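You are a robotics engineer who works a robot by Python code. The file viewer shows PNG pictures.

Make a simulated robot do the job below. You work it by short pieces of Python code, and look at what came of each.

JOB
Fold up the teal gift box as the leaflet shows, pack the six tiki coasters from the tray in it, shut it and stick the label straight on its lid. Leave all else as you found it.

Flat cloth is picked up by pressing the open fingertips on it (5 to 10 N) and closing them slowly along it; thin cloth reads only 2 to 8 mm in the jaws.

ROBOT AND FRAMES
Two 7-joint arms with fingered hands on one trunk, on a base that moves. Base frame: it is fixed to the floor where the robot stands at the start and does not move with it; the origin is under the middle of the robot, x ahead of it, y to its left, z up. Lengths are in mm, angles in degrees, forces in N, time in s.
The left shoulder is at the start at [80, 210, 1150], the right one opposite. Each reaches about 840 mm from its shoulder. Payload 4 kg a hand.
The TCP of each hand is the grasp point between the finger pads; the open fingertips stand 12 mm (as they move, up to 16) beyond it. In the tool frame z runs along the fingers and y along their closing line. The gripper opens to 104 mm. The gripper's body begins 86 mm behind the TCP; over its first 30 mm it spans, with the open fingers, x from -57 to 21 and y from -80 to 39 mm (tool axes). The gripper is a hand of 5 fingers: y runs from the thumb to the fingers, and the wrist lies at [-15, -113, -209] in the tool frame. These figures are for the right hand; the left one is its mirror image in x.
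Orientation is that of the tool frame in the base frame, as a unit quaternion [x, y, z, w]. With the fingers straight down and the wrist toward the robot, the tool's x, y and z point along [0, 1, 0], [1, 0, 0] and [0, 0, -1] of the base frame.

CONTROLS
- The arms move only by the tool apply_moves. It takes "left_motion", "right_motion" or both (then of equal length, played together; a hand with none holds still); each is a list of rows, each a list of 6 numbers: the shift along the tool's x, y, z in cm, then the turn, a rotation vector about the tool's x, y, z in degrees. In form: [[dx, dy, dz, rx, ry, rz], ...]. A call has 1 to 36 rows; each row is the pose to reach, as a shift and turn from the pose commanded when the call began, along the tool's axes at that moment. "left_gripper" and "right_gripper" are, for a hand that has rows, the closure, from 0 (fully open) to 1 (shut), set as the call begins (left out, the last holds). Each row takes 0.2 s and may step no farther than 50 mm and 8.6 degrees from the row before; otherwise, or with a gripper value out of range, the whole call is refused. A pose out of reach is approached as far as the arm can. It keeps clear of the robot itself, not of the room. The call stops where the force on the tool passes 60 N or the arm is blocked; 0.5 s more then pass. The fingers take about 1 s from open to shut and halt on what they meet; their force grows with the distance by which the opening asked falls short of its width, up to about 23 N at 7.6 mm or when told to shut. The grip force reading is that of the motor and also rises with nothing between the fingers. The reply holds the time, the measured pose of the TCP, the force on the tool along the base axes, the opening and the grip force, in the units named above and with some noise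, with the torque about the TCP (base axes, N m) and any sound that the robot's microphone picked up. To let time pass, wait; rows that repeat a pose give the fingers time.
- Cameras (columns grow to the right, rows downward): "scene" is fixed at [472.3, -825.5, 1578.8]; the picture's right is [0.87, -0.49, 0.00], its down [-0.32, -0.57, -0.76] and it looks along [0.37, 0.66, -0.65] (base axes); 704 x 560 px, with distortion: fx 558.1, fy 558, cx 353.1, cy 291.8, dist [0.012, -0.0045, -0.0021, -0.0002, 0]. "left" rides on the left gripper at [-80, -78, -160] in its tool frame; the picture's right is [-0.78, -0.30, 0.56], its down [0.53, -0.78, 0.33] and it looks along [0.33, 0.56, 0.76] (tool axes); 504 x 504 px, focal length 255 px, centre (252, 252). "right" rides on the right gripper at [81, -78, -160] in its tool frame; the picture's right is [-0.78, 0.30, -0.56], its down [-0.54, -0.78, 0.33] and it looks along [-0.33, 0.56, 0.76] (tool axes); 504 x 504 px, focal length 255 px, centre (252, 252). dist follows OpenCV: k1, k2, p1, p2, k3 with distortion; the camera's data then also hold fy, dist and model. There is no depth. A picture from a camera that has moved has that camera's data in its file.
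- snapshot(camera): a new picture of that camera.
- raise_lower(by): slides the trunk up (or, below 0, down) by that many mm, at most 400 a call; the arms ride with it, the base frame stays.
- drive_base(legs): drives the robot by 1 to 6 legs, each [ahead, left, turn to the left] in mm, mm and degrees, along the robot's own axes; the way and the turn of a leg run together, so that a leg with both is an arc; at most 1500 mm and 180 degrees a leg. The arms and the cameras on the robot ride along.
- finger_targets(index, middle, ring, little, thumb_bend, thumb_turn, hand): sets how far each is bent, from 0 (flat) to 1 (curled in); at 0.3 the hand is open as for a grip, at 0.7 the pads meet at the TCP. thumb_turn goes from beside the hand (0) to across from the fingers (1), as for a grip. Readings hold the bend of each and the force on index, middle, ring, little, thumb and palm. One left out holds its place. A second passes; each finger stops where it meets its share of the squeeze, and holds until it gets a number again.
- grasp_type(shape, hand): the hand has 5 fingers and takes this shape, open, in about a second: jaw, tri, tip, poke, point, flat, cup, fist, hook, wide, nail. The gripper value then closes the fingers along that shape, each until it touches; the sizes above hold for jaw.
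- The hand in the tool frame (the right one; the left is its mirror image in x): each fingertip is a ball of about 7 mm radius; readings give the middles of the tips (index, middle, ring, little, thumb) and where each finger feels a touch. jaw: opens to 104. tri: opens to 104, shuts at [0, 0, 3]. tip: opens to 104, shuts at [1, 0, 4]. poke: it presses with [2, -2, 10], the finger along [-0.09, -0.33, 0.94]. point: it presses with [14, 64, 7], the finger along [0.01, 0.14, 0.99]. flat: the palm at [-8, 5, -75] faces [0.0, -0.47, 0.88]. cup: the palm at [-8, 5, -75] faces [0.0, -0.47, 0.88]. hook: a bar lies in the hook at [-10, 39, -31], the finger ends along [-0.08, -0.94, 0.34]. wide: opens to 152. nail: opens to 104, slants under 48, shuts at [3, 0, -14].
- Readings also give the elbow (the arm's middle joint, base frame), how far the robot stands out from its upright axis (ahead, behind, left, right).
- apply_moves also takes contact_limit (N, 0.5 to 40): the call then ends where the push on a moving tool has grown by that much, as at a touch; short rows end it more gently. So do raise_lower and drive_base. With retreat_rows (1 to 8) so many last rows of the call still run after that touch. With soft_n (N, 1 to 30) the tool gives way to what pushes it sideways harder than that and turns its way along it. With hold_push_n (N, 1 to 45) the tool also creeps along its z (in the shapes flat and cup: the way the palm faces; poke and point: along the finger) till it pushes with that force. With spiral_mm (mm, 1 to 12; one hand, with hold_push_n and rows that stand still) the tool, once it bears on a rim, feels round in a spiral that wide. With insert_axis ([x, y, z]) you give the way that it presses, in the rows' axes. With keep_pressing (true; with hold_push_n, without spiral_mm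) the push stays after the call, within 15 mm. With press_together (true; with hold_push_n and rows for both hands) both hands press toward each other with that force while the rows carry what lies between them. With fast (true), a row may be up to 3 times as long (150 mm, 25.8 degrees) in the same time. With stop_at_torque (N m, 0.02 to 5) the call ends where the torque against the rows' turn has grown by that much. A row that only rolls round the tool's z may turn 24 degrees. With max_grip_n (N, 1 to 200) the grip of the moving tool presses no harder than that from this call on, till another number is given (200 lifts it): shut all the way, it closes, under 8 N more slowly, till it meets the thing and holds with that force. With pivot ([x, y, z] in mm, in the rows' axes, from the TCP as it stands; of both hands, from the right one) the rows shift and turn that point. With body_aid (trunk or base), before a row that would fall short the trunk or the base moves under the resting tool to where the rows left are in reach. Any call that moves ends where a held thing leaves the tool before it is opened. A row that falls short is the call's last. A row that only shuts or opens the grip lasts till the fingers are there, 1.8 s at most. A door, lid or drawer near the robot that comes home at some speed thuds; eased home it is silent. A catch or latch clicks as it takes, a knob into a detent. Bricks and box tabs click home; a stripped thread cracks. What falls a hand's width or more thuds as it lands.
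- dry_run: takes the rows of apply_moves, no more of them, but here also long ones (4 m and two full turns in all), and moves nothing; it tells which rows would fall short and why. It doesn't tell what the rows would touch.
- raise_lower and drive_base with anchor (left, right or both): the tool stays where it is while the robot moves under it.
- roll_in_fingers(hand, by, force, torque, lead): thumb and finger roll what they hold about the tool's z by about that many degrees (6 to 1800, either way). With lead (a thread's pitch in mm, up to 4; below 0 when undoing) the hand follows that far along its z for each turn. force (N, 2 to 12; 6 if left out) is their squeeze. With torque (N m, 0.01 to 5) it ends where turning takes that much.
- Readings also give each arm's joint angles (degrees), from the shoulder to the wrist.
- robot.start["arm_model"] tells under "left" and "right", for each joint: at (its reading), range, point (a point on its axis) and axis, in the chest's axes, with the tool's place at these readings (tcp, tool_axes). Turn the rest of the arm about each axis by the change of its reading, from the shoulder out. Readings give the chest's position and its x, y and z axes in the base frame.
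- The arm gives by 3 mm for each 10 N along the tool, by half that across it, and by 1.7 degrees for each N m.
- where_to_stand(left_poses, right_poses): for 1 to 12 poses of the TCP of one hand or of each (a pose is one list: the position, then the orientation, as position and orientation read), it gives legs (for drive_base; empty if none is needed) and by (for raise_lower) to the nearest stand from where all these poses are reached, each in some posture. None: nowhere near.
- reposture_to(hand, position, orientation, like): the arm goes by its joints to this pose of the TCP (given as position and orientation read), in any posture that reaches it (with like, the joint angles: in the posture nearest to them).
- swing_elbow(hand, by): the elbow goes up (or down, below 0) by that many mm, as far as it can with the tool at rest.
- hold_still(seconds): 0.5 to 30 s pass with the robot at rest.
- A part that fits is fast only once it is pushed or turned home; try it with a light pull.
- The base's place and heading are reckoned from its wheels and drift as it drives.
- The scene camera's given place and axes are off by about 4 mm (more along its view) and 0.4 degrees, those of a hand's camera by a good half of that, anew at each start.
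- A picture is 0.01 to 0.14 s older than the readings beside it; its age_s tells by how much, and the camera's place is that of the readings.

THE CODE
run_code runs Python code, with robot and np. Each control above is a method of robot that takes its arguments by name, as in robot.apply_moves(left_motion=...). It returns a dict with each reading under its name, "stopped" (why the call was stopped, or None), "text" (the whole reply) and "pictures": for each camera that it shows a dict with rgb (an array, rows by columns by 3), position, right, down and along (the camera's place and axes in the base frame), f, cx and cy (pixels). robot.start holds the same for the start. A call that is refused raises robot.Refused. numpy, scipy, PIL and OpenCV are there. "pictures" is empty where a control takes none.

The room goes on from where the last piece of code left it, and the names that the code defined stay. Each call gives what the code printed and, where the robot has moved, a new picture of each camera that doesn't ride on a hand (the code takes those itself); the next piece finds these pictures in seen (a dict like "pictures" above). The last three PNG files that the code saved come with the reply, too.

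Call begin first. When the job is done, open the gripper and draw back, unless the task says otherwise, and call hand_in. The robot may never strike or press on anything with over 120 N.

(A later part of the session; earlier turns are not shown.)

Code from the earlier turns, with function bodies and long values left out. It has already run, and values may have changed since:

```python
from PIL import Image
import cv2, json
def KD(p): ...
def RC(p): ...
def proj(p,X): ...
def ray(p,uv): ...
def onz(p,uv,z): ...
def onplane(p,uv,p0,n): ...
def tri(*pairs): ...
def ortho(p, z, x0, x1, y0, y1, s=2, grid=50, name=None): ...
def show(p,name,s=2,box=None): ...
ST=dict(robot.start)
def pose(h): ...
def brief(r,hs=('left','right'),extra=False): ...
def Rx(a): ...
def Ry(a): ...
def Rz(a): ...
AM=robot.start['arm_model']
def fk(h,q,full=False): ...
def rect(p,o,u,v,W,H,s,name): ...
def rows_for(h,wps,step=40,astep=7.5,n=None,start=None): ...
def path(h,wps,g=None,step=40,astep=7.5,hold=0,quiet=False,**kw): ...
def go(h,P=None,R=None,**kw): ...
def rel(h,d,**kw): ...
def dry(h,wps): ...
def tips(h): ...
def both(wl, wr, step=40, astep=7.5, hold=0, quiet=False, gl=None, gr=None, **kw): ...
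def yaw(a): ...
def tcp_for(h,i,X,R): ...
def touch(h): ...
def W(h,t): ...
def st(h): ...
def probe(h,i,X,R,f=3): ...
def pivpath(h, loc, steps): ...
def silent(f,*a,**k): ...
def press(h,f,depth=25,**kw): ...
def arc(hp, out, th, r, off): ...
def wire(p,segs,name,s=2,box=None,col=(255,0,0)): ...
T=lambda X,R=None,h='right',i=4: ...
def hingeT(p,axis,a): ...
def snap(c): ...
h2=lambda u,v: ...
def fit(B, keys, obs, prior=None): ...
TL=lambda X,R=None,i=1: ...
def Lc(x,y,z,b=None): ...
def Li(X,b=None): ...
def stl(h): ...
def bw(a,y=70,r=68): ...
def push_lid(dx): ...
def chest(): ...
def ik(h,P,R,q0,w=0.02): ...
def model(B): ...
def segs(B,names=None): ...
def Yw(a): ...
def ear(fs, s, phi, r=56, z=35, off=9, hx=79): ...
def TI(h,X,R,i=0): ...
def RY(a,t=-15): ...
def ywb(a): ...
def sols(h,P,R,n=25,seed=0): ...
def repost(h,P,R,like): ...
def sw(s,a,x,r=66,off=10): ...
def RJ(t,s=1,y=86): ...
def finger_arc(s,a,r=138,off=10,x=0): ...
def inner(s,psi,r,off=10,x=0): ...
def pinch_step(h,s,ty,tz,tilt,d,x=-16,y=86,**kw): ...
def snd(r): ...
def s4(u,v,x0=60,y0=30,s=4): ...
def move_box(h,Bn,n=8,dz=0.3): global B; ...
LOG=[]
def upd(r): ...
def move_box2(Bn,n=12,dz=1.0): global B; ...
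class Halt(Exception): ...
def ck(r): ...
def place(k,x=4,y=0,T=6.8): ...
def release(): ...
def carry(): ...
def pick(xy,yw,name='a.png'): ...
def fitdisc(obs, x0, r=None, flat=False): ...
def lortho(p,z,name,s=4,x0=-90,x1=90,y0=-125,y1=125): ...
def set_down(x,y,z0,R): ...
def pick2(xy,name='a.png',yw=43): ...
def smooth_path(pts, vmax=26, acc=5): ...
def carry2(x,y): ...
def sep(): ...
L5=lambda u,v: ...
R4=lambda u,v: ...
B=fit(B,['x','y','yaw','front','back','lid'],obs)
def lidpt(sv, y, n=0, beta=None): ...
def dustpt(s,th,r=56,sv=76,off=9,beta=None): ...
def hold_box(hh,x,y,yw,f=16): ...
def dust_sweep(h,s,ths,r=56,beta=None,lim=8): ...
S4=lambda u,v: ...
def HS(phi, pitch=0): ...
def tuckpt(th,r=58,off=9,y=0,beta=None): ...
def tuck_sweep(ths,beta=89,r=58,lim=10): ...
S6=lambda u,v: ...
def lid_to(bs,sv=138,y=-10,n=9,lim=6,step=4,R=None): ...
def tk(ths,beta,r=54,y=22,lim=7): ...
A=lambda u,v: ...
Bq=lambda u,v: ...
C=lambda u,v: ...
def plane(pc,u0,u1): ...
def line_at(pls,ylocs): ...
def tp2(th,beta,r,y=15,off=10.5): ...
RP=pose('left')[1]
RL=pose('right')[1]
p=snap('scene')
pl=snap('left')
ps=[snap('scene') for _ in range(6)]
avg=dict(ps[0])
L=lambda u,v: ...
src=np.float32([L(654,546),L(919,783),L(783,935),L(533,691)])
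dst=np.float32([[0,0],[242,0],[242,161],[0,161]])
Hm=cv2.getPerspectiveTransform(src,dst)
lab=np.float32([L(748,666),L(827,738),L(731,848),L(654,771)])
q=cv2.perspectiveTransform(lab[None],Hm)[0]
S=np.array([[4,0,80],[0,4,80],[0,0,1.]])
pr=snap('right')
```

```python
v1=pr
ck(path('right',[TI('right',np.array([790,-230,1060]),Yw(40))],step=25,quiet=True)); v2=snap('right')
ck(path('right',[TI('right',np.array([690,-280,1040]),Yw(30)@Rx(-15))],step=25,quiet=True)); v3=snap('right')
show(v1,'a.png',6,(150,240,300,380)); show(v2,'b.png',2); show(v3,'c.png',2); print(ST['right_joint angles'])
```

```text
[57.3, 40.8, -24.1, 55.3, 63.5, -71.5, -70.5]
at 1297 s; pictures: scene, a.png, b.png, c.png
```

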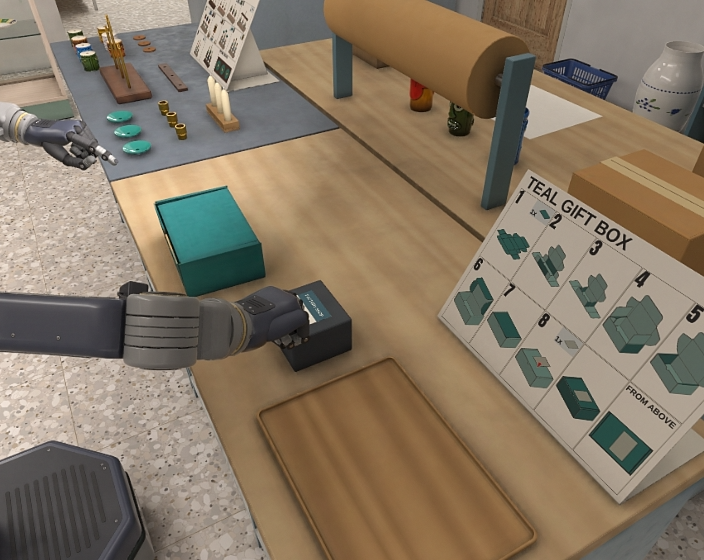

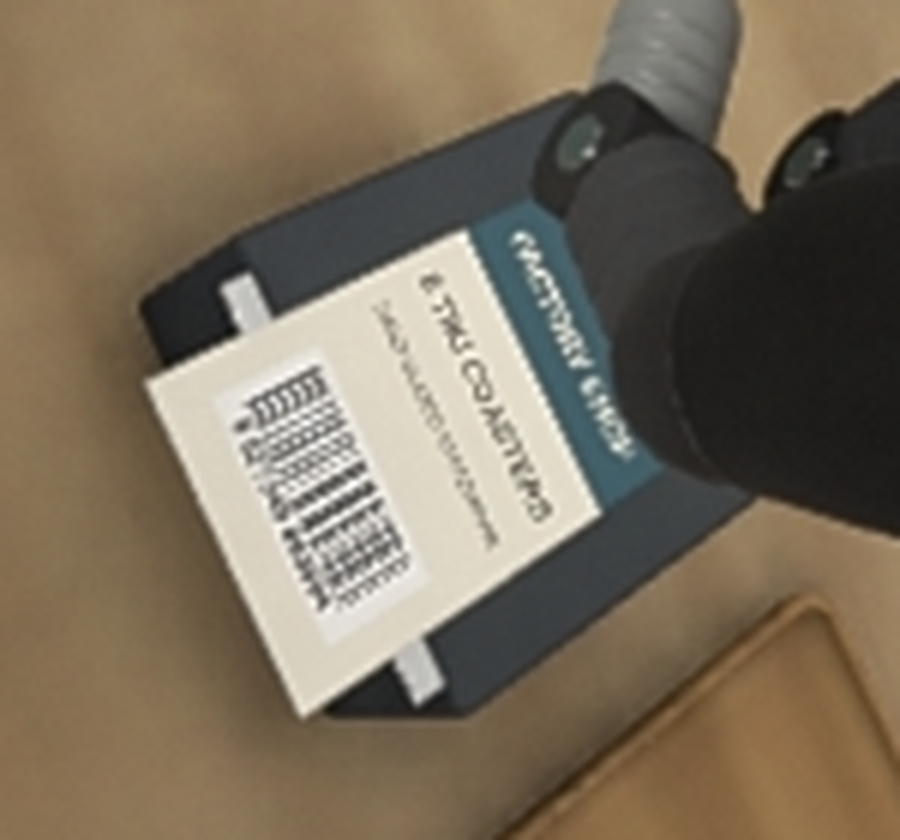

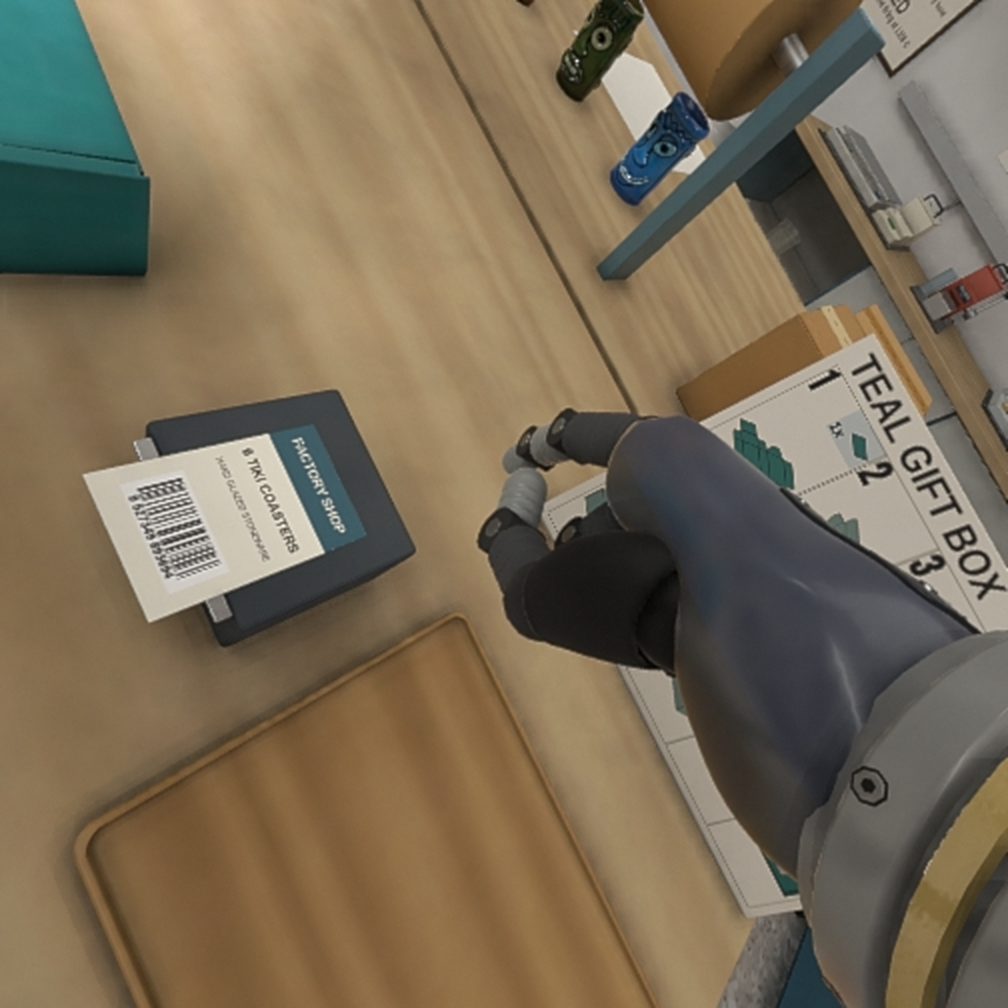

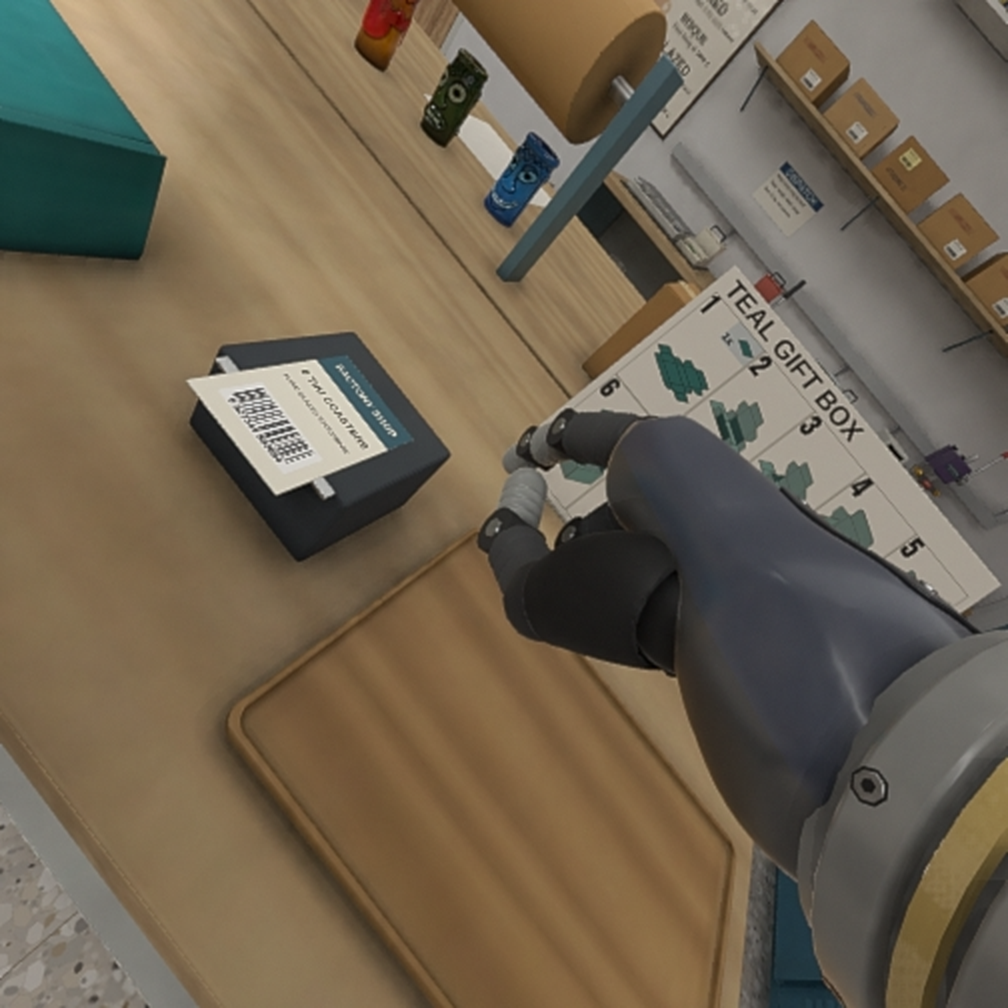

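```python
V=lambda u,v:s4(u,v,150,240,6); S8=lambda u,v:s4(u,v,240,270,8); H2=lambda u,v:s4(u,v,0,0,2)
pts=dict(
 nearL=[(v1,V(143,381)),(v2,H2(82,474)),(v3,H2(186,380)),(avg,S8(80,331))],
 nearR=[(v1,V(303,719)),(v2,H2(149,623)),(v3,H2(277,495)),(avg,S8(219,565))],
 hdrL=[(v1,V(467,228)),(v2,H2(270,433)),(v3,H2(317,359)),(avg,S8(461,197))],
 hdrR=[(v1,V(601,512)),(v2,H2(324,554)),(v3,H2(387,449)),(avg,S8(613,415))],
 farL=[(v2,H2(313,425)),(v3,H2(345,355)),(avg,S8(574,160))],
 farR=[(v2,H2(366,535)),(v3,H2(414,436)),(avg,S8(738,372))],
 barL=[(v1,V(220,285)),(v2,H2(133,442)),(v3,H2(216,359))],
 barR=[(v1,V(420,706)),(v2,H2(214,623)),(v3,H2(323,500))],
 dFR=[(v2,H2(224,643)),(avg,S8(415,578)),(v1,V(465,713))],
 dBR=[(v2,H2(415,551)),(v3,H2(450,454)),(avg,S8(892,392))],
 dBL=[(v2,H2(337,390)),(v3,H2(355,332)),(avg,S8(645,78))])
LP={}
for k,v in pts.items():
    X,res=tri(*v); hand=[q for q in v if q[0] is not avg]; LP[k]=X
    print(k,X,res, tri(*hand)[0] if len(hand)>1 else '')
c4=np.array([LP[k] for k in('nearL','nearR','farR','farL')]); print(c4.mean(0))
d=(c4[2]+c4[3]-c4[0]-c4[1])/2; w=(c4[0]+c4[3]-c4[1]-c4[2])/2
print(np.linalg.norm(d),np.degrees(np.arctan2(d[1],d[0])),np.linalg.norm(w),np.degrees(np.arctan2(w[1],w[0]))-90)
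```

```text
nearL [ 657.5 -141.7  934.9] [0.7 0.9 1.6 1.6] [ 658.4 -141.3  932.3]
nearR [ 656.9 -218.4  934.8] [0.5 0.9 1.5 1. ] [ 657.7 -218.5  932.6]
hdrL [ 744.6 -143.1  936.3] [0.9 0.7 1.5 1.5] [ 746.  -142.7  933.7]
hdrR [ 743.  -219.   935.5] [0.8 0.4 0.9 1.3] [ 743.6 -219.1  933.8]
farL [ 771.1 -143.7  935.9] [0.4 1.5 1.7] [ 772.7 -143.   932.8]
farR [ 771.7 -218.6  935.5] [1.1 0.3 0.8] [ 769.7 -219.   937.5]
barL [ 683.2 -130.   931.1] [0.5 0.3 0.8] [ 683.2 -130.   931.1]
barR [ 681.4 -230.7  930.6] [0.8 1.1 0.8] [ 681.4 -230.7  930.6]
dFR [ 686.2 -239.3  934.8] [5.5 2.9 3.2] [ 683.2 -238.4  939.9]
dBR [ 797.2 -239.4  932.8] [0.6 1.8 2.2] [ 798.2 -239.6  930.1]
dBL [ 797.8 -124.5  934.6] [0.6 1.4 1.5] [ 798.3 -124.3  933.1]
[ 714.3   -180.6    935.275]
114.20846071986095 -0.5518687251670494 75.80041226800816 5.684341886080802e-14
at 1297 s; pictures: none, as the robot has not moved
```

```python
PU=np.array([[0,-1,0],[0,0,-1],[1,0,0]],float).T
def RU(yw,al): return Rz(yw)@Ry(al)@PU
q0=ST['right_joint angles']
for nm,P,R in [('disp',[668,-180,934],RU(0,0)),('pre',[600,-180,934],RU(0,0)),('up',[640,-180,1020],RU(0,15)),('lid',Lc(-45,-21,115),RU(B['yaw'],20)),('lid out',Lc(-100,-21,115),RU(B['yaw'],20))]:
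    print(nm)
    for qq in (q0,[30,20,0,70,0,0,-150],[30,20,0,70,0,0,150],[30,20,0,70,90,-50,90],[30,20,0,70,-90,50,-90]):
        print('   ',ik('right',P,R,qq,0.1))
print(AM['right']['range'])
```

```text
disp
    (array([  74.8,   35.8, -105.7,   70.2,   -6.7,  -18.4, -126.5]), 0.5, array([ 195., -255., 1160.]))
    (array([  78.2,   21.2,  -87.8,   70.1,   15.5,  -19.5, -172. ]), 0.9, array([ 169., -186., 1120.]))
    (array([ 24.3,   5.9,  -8.1,  70.2,  29.6, -27.2, 144. ]), 0.3, array([ 174.,  -83., 1100.]))
    (array([ 17.6,   5.8,  -0.1,  70.1,  30.6, -27.6, 141.7]), 0.9, array([ 176.,  -79., 1100.]))
    (array([  17.5,    5.8,   -0.1,   70.1, -149.5,   27.6,  -38.2]), 0.9, array([ 176.,  -79., 1100.]))
pre
    (array([  92.9,   38.8, -124.8,   81.5,  -21.1,  -19.7, -112.2]), 0.8, array([ 140., -272., 1174.]))
    (array([ -66.6,  -22.6,   59.6,   81.6,   13.5,  -18.1, -172. ]), 1.1, array([ 101., -184., 1127.]))
    (array([ 23.1,  -6.3,  -1.1,  81.5,  36.4, -29.4, 133.6]), 0.4, array([ 117.,  -56., 1105.]))
    (array([ 32.1,  -6.4,  -8.6,  81.4,  37.5, -30. , 131.1]), 0.7, array([ 119.,  -51., 1105.]))
    (array([  32.1,   -6.4,   -8.6,   81.4, -142.6,   30. ,  -48.8]), 0.7, array([ 119.,  -51., 1105.]))
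up
    (array([  73.6,   57.1, -108.6,   93.4,   29.3,  -45.5, -136.9]), 0.4, array([ 221., -326., 1242.]))
    (array([  77.6,   26.5,  -81.7,   93.3,   21.3,  -59.1, -172. ]), 0.7, array([ 175., -209., 1131.]))
    (array([ 22.2,   8.7,  -6.1,  93.4,  11.3, -65.5, 163.2]), 0.2, array([ 189.,  -88., 1101.]))
    (array([ 20.3,   8.7,  -3.8,  93.4,  11.3, -65.6, 162.7]), 0.5, array([ 189.,  -86., 1101.]))
    (array([  59.9,   12.9,  -50.2,   93.2, -164. ,   63.8,   -9.1]), 2.8, array([ 180., -131., 1105.]))
lid
    (array([   9.2,   44.3,  -85.7,   74.2,   12.2,  -72.8, -101.7]), 0.2, array([ 368., -128., 1185.]))
    (array([ -18.2,   21.7,  -25.8,   74.2,  -15.6,  -71.9, -129.6]), 0.3, array([ 258.,  -54., 1115.]))
    (array([102.3, -66. , -66.3,  75.4, -64.8, -29.8, 172. ]), 6.2, array([ 205.,  199., 1287.]))
    (array([102.3, -66. , -66.3,  75.4, -64.7, -29.9, 172. ]), 6.2, array([ 205.,  199., 1287.]))
    (array([   9.3,   47.9,  -90.3,   74. , -164. ,   71.9,   81.6]), 1.3, array([ 382., -130., 1200.]))
lid out
    (array([ 12.3,  41.3, -92.6,  83.3,   8.5, -78.8, -95.2]), 0.2, array([ 356., -137., 1176.]))
    (array([ -17.8,   14.3,  -30.6,   83.4,  -19.2,  -75.8, -125.5]), 0.3, array([ 223.,  -68., 1106.]))
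    (array([ 91.1, -66. , -62. ,  84.4, -60.3, -29.3, 172. ]), 6.0, array([ 151.,  202., 1288.]))
    (array([ 91.1, -66. , -62. ,  84.4, -60.3, -29.3, 172. ]), 6.0, array([ 151.,  202., 1288.]))
    (array([  95. ,  -66. ,  -45.8,   75.7, -164. ,    3.6,  -90. ]), 71.2, array([ 174.,  204., 1292.]))
[[-107.0, 107.0], [-66.0, 124.0], [-147.0, 147.0], [2.0, 147.0], [-164.0, 164.0], [-115.0, 115.0], [-172.0, 172.0]]
at 1297 s; pictures: none, as the robot has not moved
```

```python
ck(go('right',np.array([610,-260,1090]),Yw(20)@Rx(-25),step=30,quiet=True))
upd(robot.grasp_type(shape='tri',hand='right'))
ck(rel('right',[0,0,0.01],g=0.68,hold=5,quiet=True)); print(ST['right_joint angles'],ST['right_fingertips'],ST['right_gripper_width'])
r=repost('right',np.array([600,-200,1070]),RU(0,10),[75,45,-105,85,10,-35,-125])
print(ST['right_joint angles'],ST['right_elbow'])
p=snap('scene'); pr=snap('right'); show(pr,'a.png',2); show(p,'b.png',3,(0,100,360,400))
```

```text
[61.2, 22.0, -22.3, 88.8, 57.7, -69.7, -53.8] [[9.0, 22.3, 4.1], [-7.8, 24.4, 4.6], [-24.6, -7.1, -55.2], [-36.6, -8.0, -61.3], [0.0, -24.4, 2.4]] 32.4
ik [  85.9   63.9 -114.3  106.5   26.2  -42.4 -132.7] 0.0 [ 169. -350. 1276.]
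t=1304.6 stop=None
 right p=[600.9, -199.6, 1069.5] F=[0.8, 1.0, -0.3] w=32.8 ff=[0.0, 0.1, 0.1, 0.0, 0.0, 0.0]
    j=[85.2, 66.4, -115.8, 106.8, 26.0, -40.9, -129.5] el=[171.2, -352.3, 1288.6] tips=[[9.0, 22.3, 4.1], [-7.8, 24.4, 4.6], [-24.6, -7.1, -55.2], [-36.6, -8.0, -61.3], [-0.2, -25.4, 2.5]]
[85.2, 66.4, -115.8, 106.8, 26.0, -40.9, -129.5] [171.2, -352.3, 1288.6]
at 1305 s; pictures: scene, a.png, b.png
```

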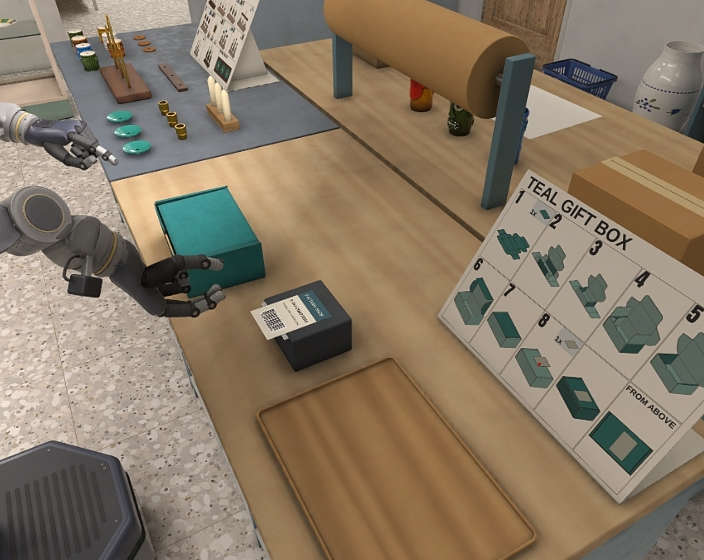

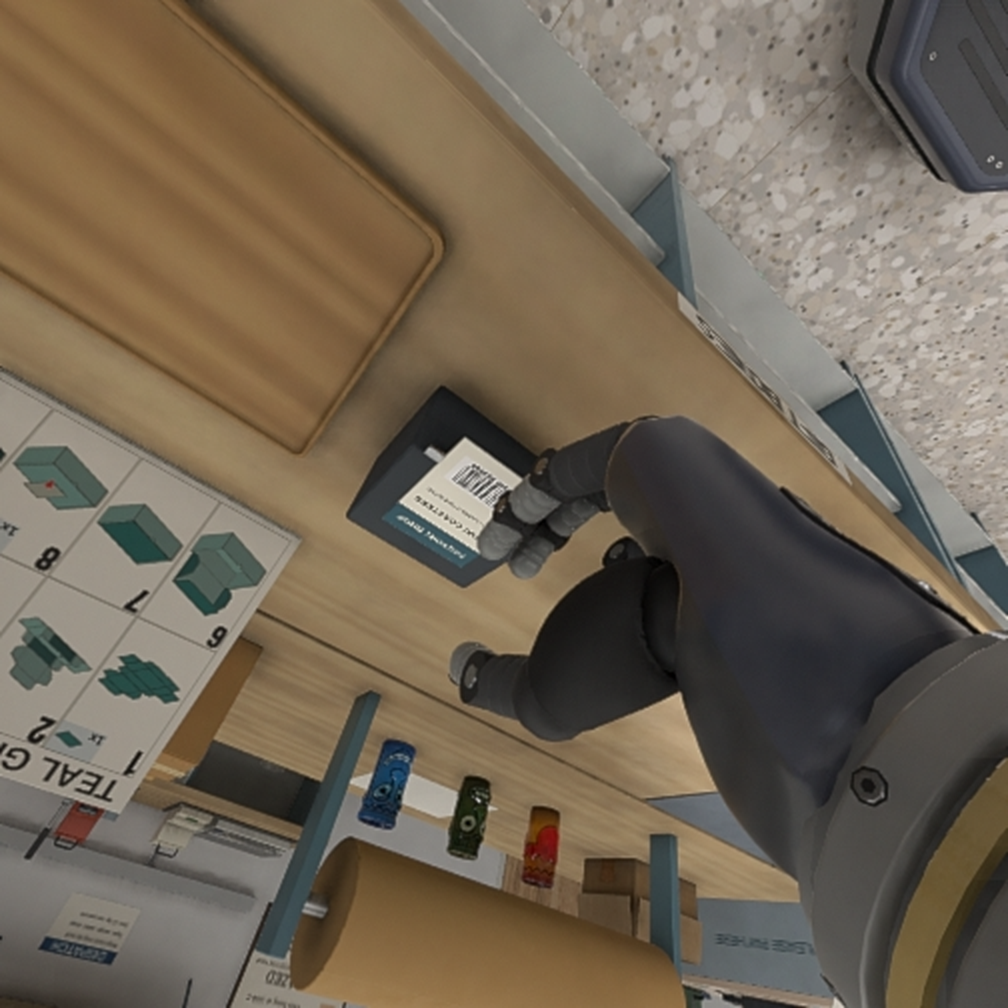

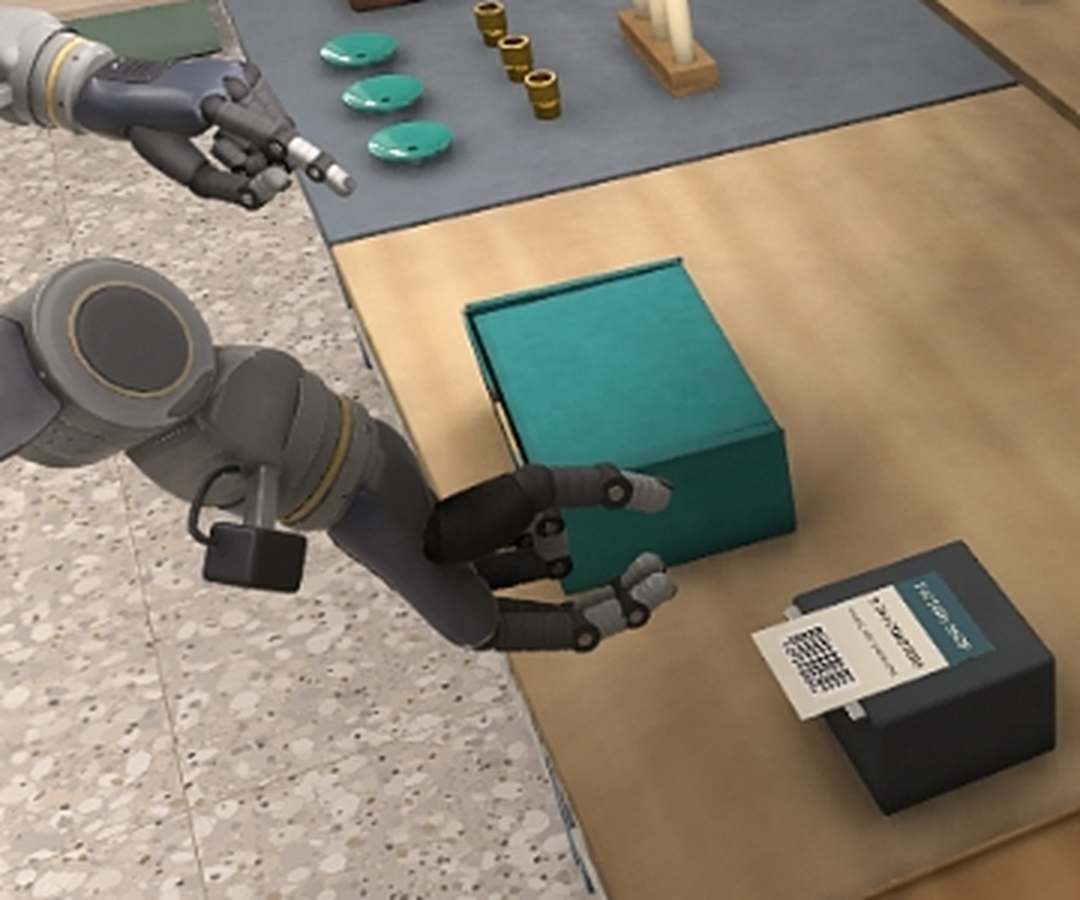

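```python
ck(rel('right',[0,0,0.01],g=1.0,hold=6,quiet=True,max_grip_n=8)); print(ST['right_fingertips'],ST['right_gripper_width'],ST['right_finger forces'],ST.get('right_touch'))
pe=snap('right')
ck(rel('right',[0,0,0.01],g=0.76,hold=6,quiet=True)); print(ST['right_fingertips'],ST['right_gripper_width'])
R0=RU(-0.5,0)
ck(path('right',[(np.array([615,-180.3,1000]),RU(-0.5,5))],step=20,quiet=True))
ck(path('right',[(np.array([630,-180.3,934.5]),R0)],step=10,contact_limit=4)); print(ST['right_joint angles'],ST['right_elbow'],tips('right').round(1))
p=snap('scene'); pr=snap('right'); show(pr,'a.png',2); show(p,'b.png',5,(150,240,370,400)); show(pe,'c.png',2)
```

```text
[[8.4, 4.7, 2.7], [-9.7, 2.5, 3.7], [-25.1, -4.7, -64.7], [-37.6, -5.6, -69.9], [0.0, -3.3, 1.9]] 0.0 [0.1, 0.0, 0.0, 0.1, 0.0, 0.0] None
[[8.3, 19.8, 4.1], [-9.1, 19.9, 4.2], [-24.6, -6.5, -54.9], [-36.5, -8.2, -62.3], [-0.7, -20.2, 3.5]] 23.8
t=1314.8 stop=None
 right p=[633.4, -179.1, 934.2] F=[-0.1, -0.1, 0.7] w=23.8 ff=[0.1, 0.0, 0.0, 0.0, 0.0, 0.1]
  # right joints allow a turn about the tool's z of: [110.0, -120.0]
[86.9, 34.9, -114.6, 77.0, -10.7, -19.2, -125.6] [158.8, -251.0, 1158.9] [[ 637.3 -187.4  914.4]
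 [ 637.6 -170.   914.3]
 [ 578.8 -153.9  940.9]
 [ 571.5 -141.9  942.6]
 [ 637.  -178.5  954.4]]
at 1315 s; pictures: scene, a.png, b.png, c.png
```

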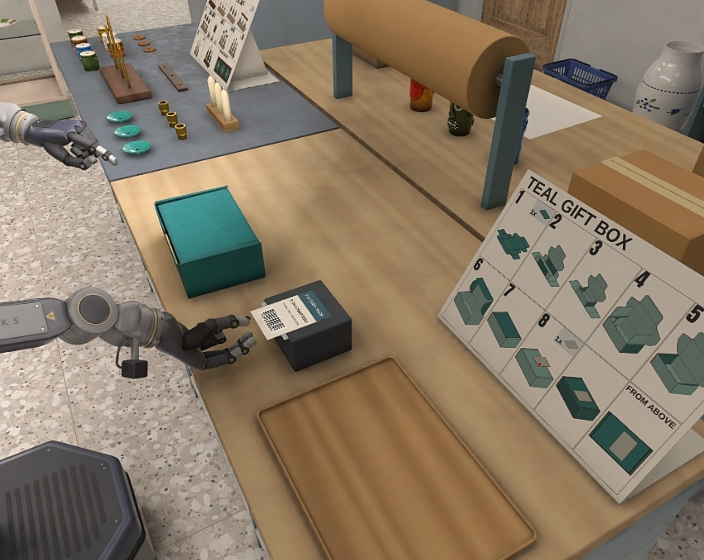

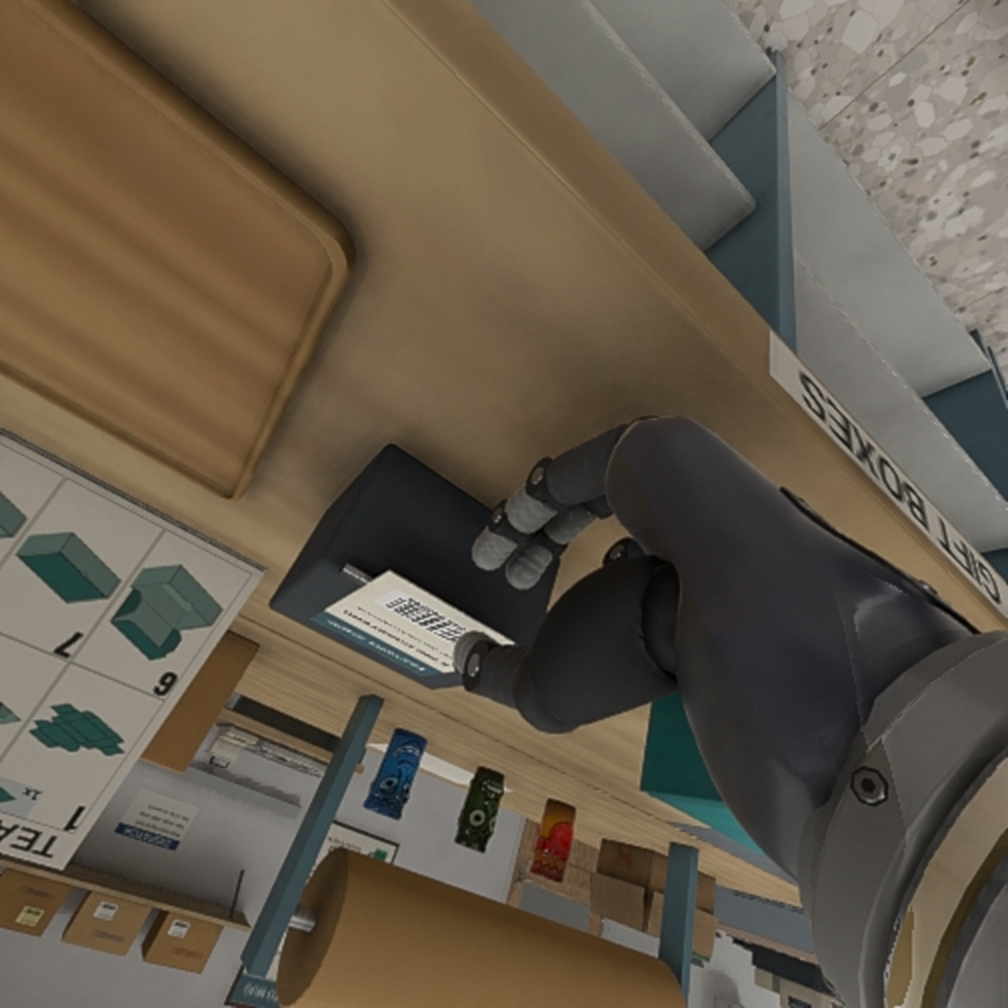

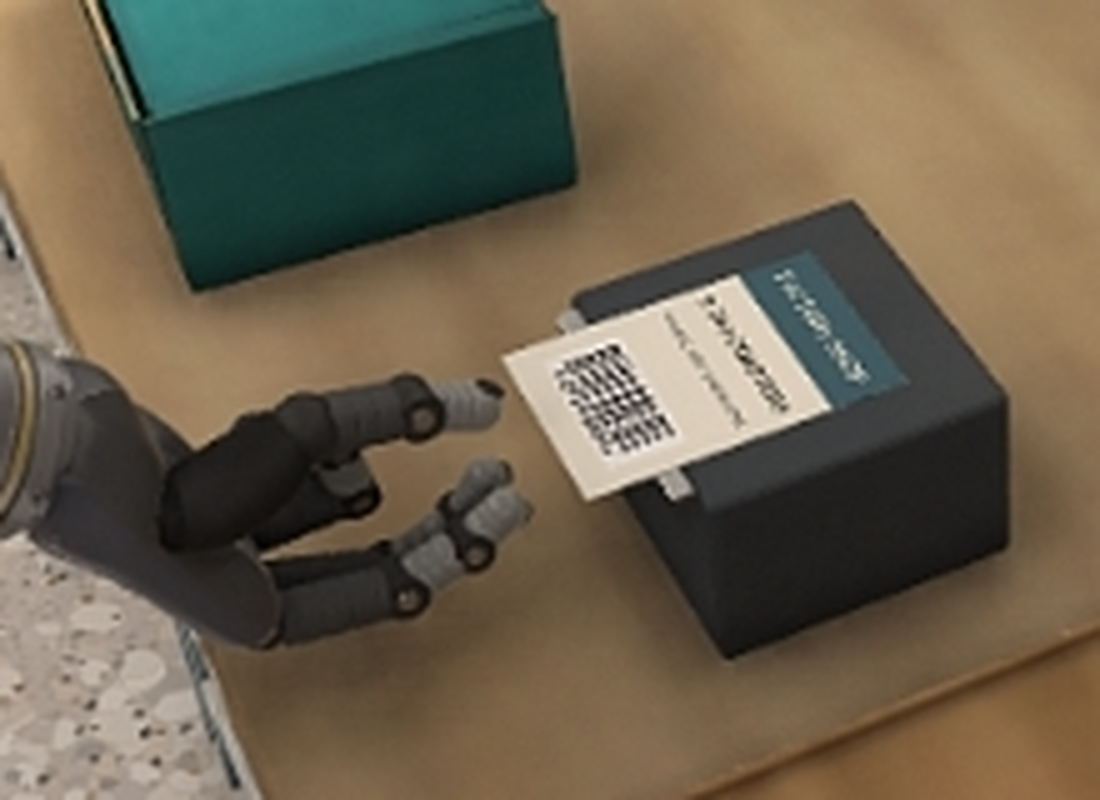

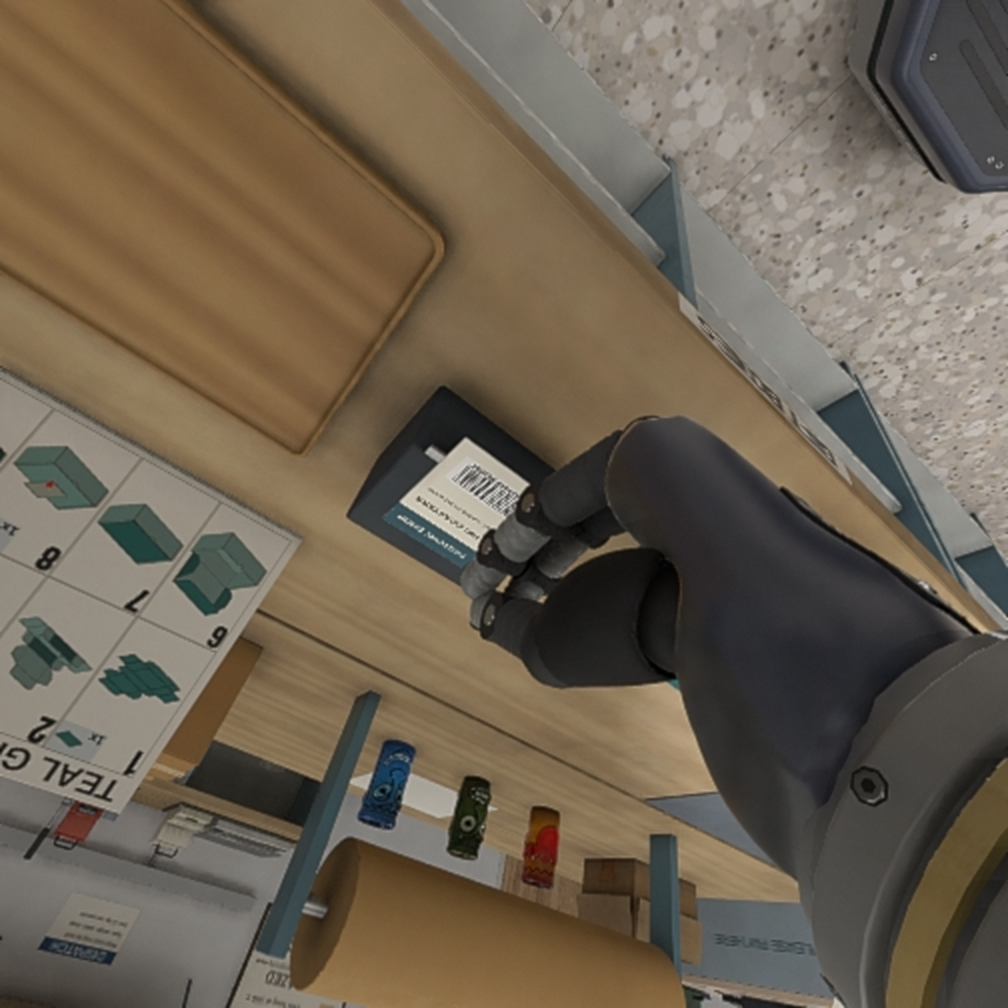

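```python
X,res=tri((pr,H2(387,571)),(v2,H2(149,623)),(v1,V(303,719))); print(X,res)
ck(path('right',[(np.array([665.5,-180.3,933.5]),R0)],step=4,contact_limit=3,hold=2)); print(tips('right').round(1))
p=snap('scene'); pr=snap('right'); show(pr,'a.png',5,(130,220,330,380)); show(p,'b.png',7,(200,270,360,390))
```

```text
[ 656.6 -217.4  936.5] [1.2 1.3 0.8]
t=1317.1 stop=None
 right p=[662.2, -181.7, 933.8] F=[0.1, -0.2, 0.4] w=23.8 ff=[0.1, 0.0, 0.0, 0.0, 0.1, 0.0]
  # left_mean force: [0.14, 0.03, 0.55]
  # right_mean force: [0.12, 0.15, -0.35]
  # right joints allow a turn about the tool's z of: [100.0, -110.0]
[[ 666.1 -190.   914. ]
 [ 666.4 -172.6  913.9]
 [ 607.6 -156.6  940.6]
 [ 600.3 -144.6  942.3]
 [ 665.8 -181.1  954. ]]
at 1317 s; pictures: scene, a.png, b.png
```

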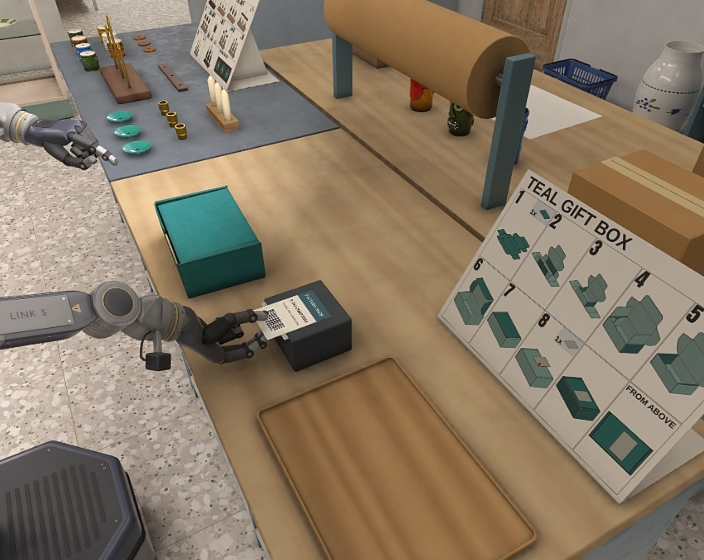

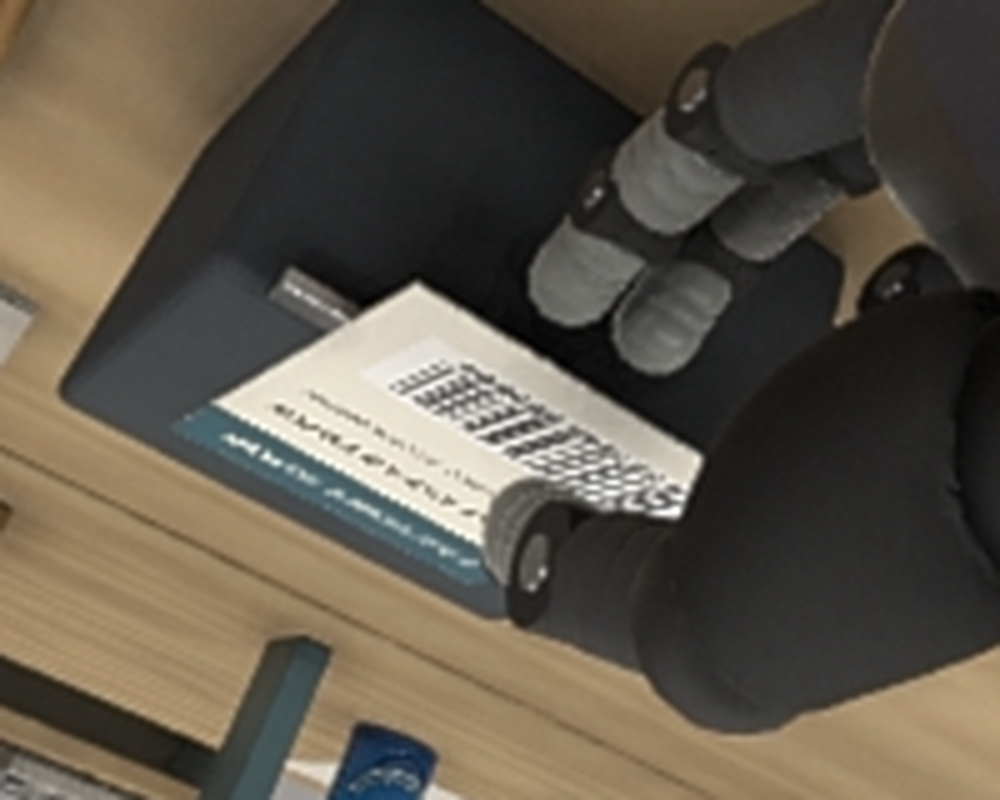

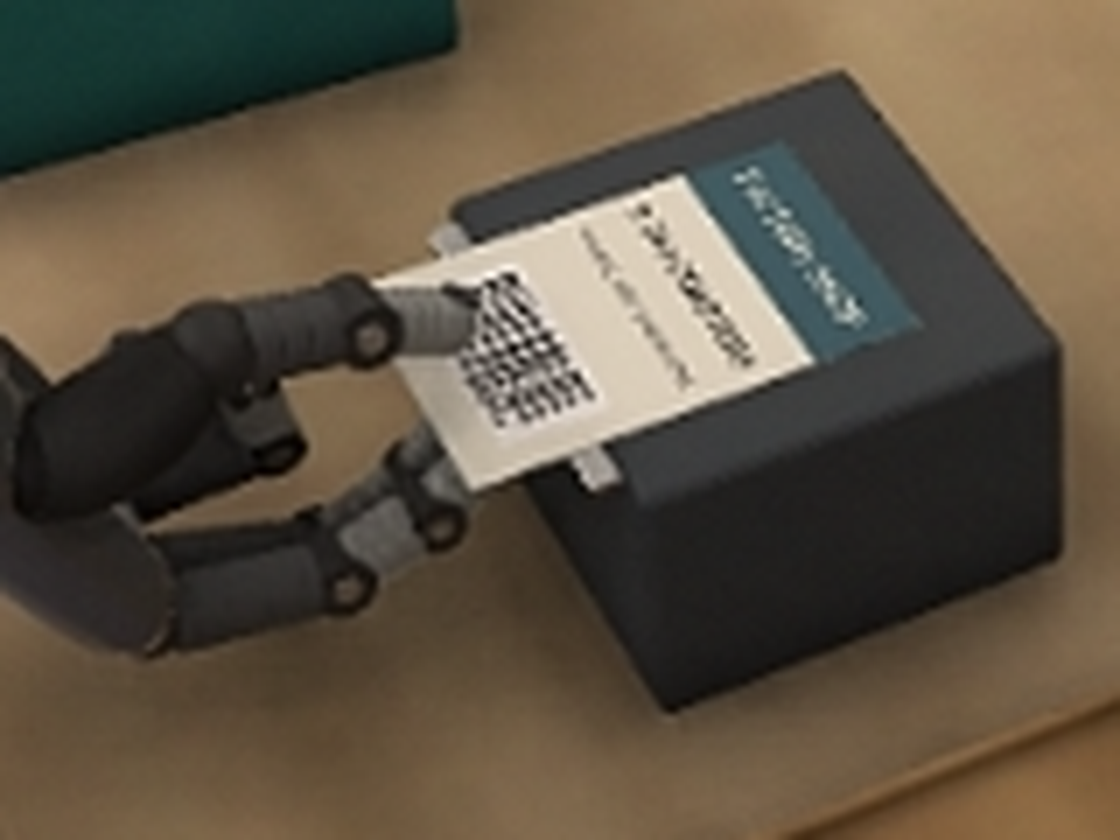

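```python
ck(path('right',[(np.array([669,-180.0,935]),R0)],step=2,contact_limit=3,hold=2,quiet=True)); print(pose('right')[0],ST['right_position'],tips('right').round(1))
for g in (0.88,0.95,1.0):
    r=rel('right',[0,0,0.01],g=g,hold=4,quiet=True,max_grip_n=10); print(g,r['stopped'],ST['right_fingertips'],ST['right_finger forces'],ST['right_ft_force'],ST.get('right_touch'),ST['right_position'])
p=snap('scene'); pr=snap('right'); show(pr,'a.png',5,(130,220,330,380)); show(p,'b.png',7,(200,270,360,390))
```

```text
[ 670.  -179.5  934.9] [670.0, -179.5, 934.9] [[ 674.1 -187.9  915.1]
 [ 674.3 -170.5  915. ]
 [ 615.2 -154.7  941.2]
 [ 607.8 -142.7  942.9]
 [ 673.5 -178.8  955.1]]
0.88 None [[7.8, 13.4, 4.2], [-9.0, 13.4, 3.8], [-24.6, -6.5, -54.9], [-36.5, -8.2, -62.3], [-0.1, -13.7, 2.9]] [0.0, 0.0, 0.0, 0.1, 0.1, 0.0] [-0.4, 0.2, 0.2] None [669.9, -179.4, 934.9]
0.95 None [[8.9, 10.0, 4.4], [-9.7, 9.7, 4.3], [-24.6, -6.5, -54.9], [-35.8, -8.1, -61.9], [-0.3, -10.5, 3.6]] [0.0, 0.0, 0.0, 0.1, 0.0, 0.1] [-0.2, 0.6, 0.5] None [669.9, -179.4, 934.9]
1.0 None [[9.0, 4.9, 4.0], [-8.6, 6.4, 4.9], [-24.0, -7.3, -63.6], [-36.4, -7.4, -68.9], [0.0, -5.2, 2.6]] [5.2, 4.8, 0.1, 0.1, 8.8, 0.0] [-0.5, 0.2, 0.3] [[9.2, 0.8, 2.9], [-7.2, 2.3, 6.1], None, None, [0.3, 0.0, 2.6]] [669.9, -179.5, 934.6]
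at 1323 s; pictures: scene, a.png, b.png
```

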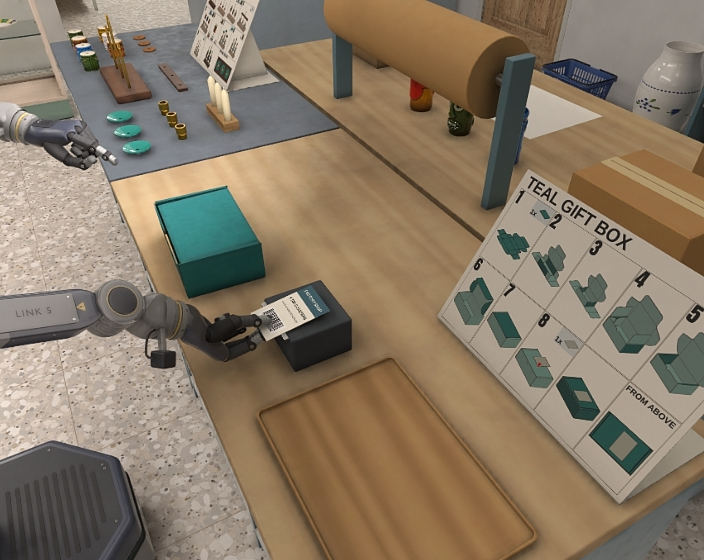

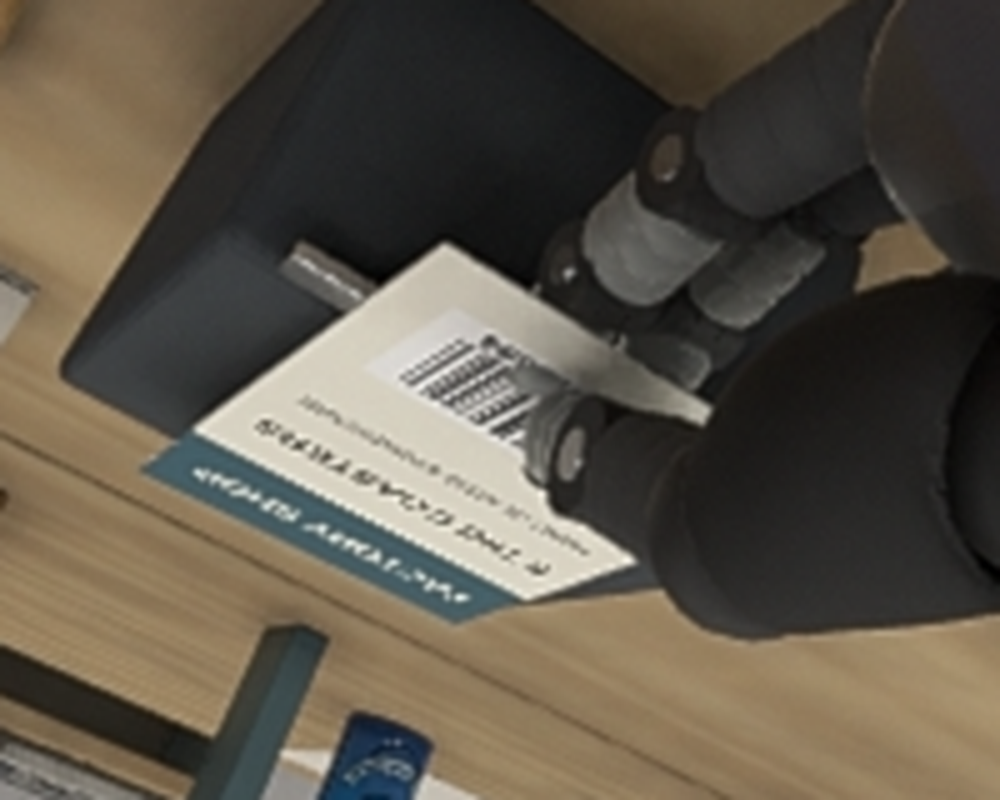

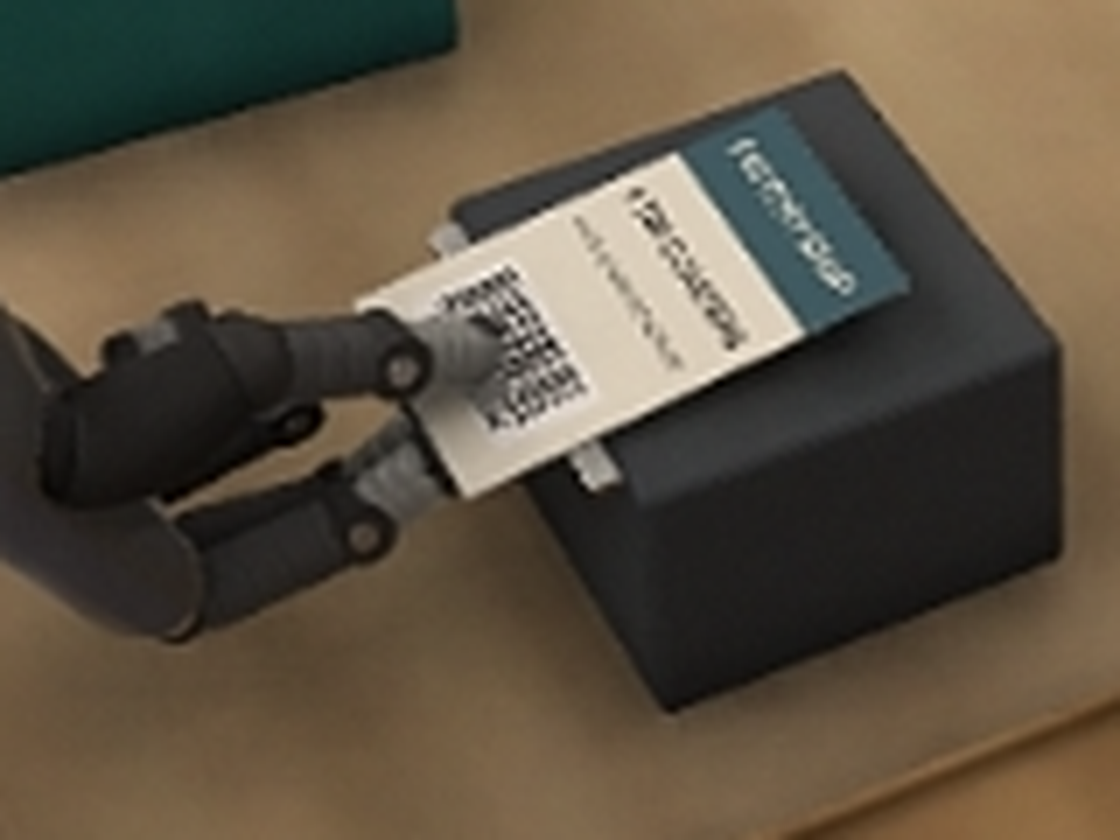

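```python
ck(path('right',[(np.array([664,-180.0,950]),R0)],step=3,contact_limit=4,hold=1,quiet=True)); st('right')
ck(path('right',[(np.array([640,-150.0,1020]),RU(-2,10))],step=10,astep=2,hold=2,quiet=True)); print(ST['right_fingertips'],ST['right_finger forces'],ST.get('right_touch'),ST['right_position'])
p=snap('scene'); pr=snap('right'); pl=snap('left'); show(pr,'a.png',5,(130,220,330,380)); show(p,'b.png',7,(190,220,350,340)); show(pl,'c.png',2)
```

```text
t=1324.3 stop=stopped in row 3 (right hand): the force on the tool changed by as much as was asked; the commanded pose now lies on the row's line, as far along as the tool got
 right p=[670.1, -179.2, 937.5] F=[0.0, 0.8, -4.7] w=0.0 ff=[5.3, 7.5, 0.1, 0.0, 8.2, 0.0]
  # right_touch: [[8.5, 1.3, 3.0], [-3.3, 3.8, 10.3], -, -, [0.4, 1.0, 3.9]]
  # right joints allow a turn about the tool's z of: [100.0, -110.0]
  # stopped in row 3 (right hand): the force on the tool changed by as much as was asked; the commanded pose now lies on the row's line, as far along as the tool got
Traceback (most recent call last):
  File "code188", line 1, in <module>
    ck(path('right',[(np.array([664,-180.0,950]),R0)],step=3,contact_limit=4,hold=1,quiet=True)); st('right')
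    ~~^^^^^^^^^^^^^^^^^^^^^^^^^^^^^^^^^^^^^^^^^^^^^^^^^^^^^^^^^^^^^^^^^^^^^^^^^^^^^^^^^^^^^^^^^^
  File "code102", line 3, in ck
    if r['stopped']: raise Halt(r['stopped'])
                     ^^^^^^^^^^^^^^^^^^^^^^^^
Halt: stopped in row 3 (right hand): the force on the tool changed by as much as was asked; the commanded pose now lies on the row's line, as far along as the tool got
at 1324 s; pictures: scene
```

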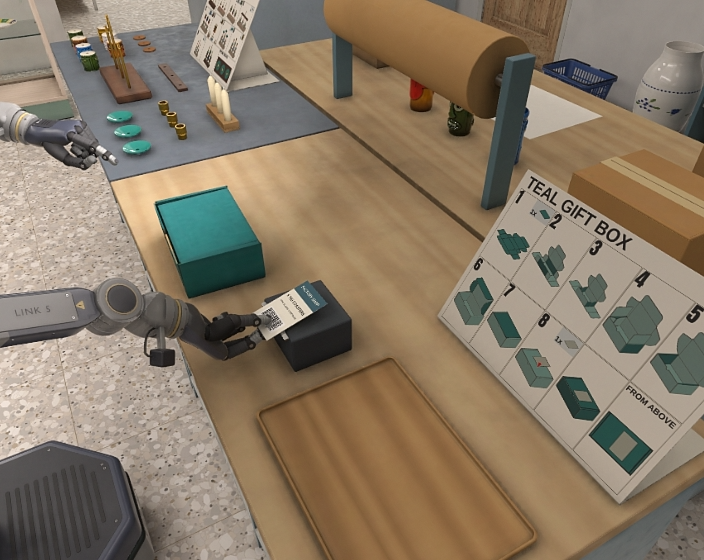

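```python
r=path('right',[(np.array([662,-179.5,936]),R0)],step=2,contact_limit=8,hold=1); print(ST['right_fingertips'])
p=snap('scene'); pr=snap('right'); show(pr,'a.png',5,(130,220,330,380)); show(p,'b.png',7,(200,270,360,390))
```

```text
t=1325.6 stop=None
 right p=[662.4, -181.4, 936.0] F=[0.7, -0.6, 0.3] w=0.0 ff=[4.4, 5.2, 0.0, 0.1, 9.6, 0.1]
  # right_touch: [[8.6, 1.1, 3.0], [-7.9, 1.6, 2.6], -, -, [0.8, -0.3, 3.1]]
  # right joints allow a turn about the tool's z of: [100.0, -110.0]
[[8.8, 4.8, 3.9], [-8.1, 5.9, 5.1], [-25.7, -3.8, -66.1], [-36.7, -6.3, -70.2], [1.2, -4.6, 1.9]]
at 1326 s; pictures: scene, a.png, b.png
```

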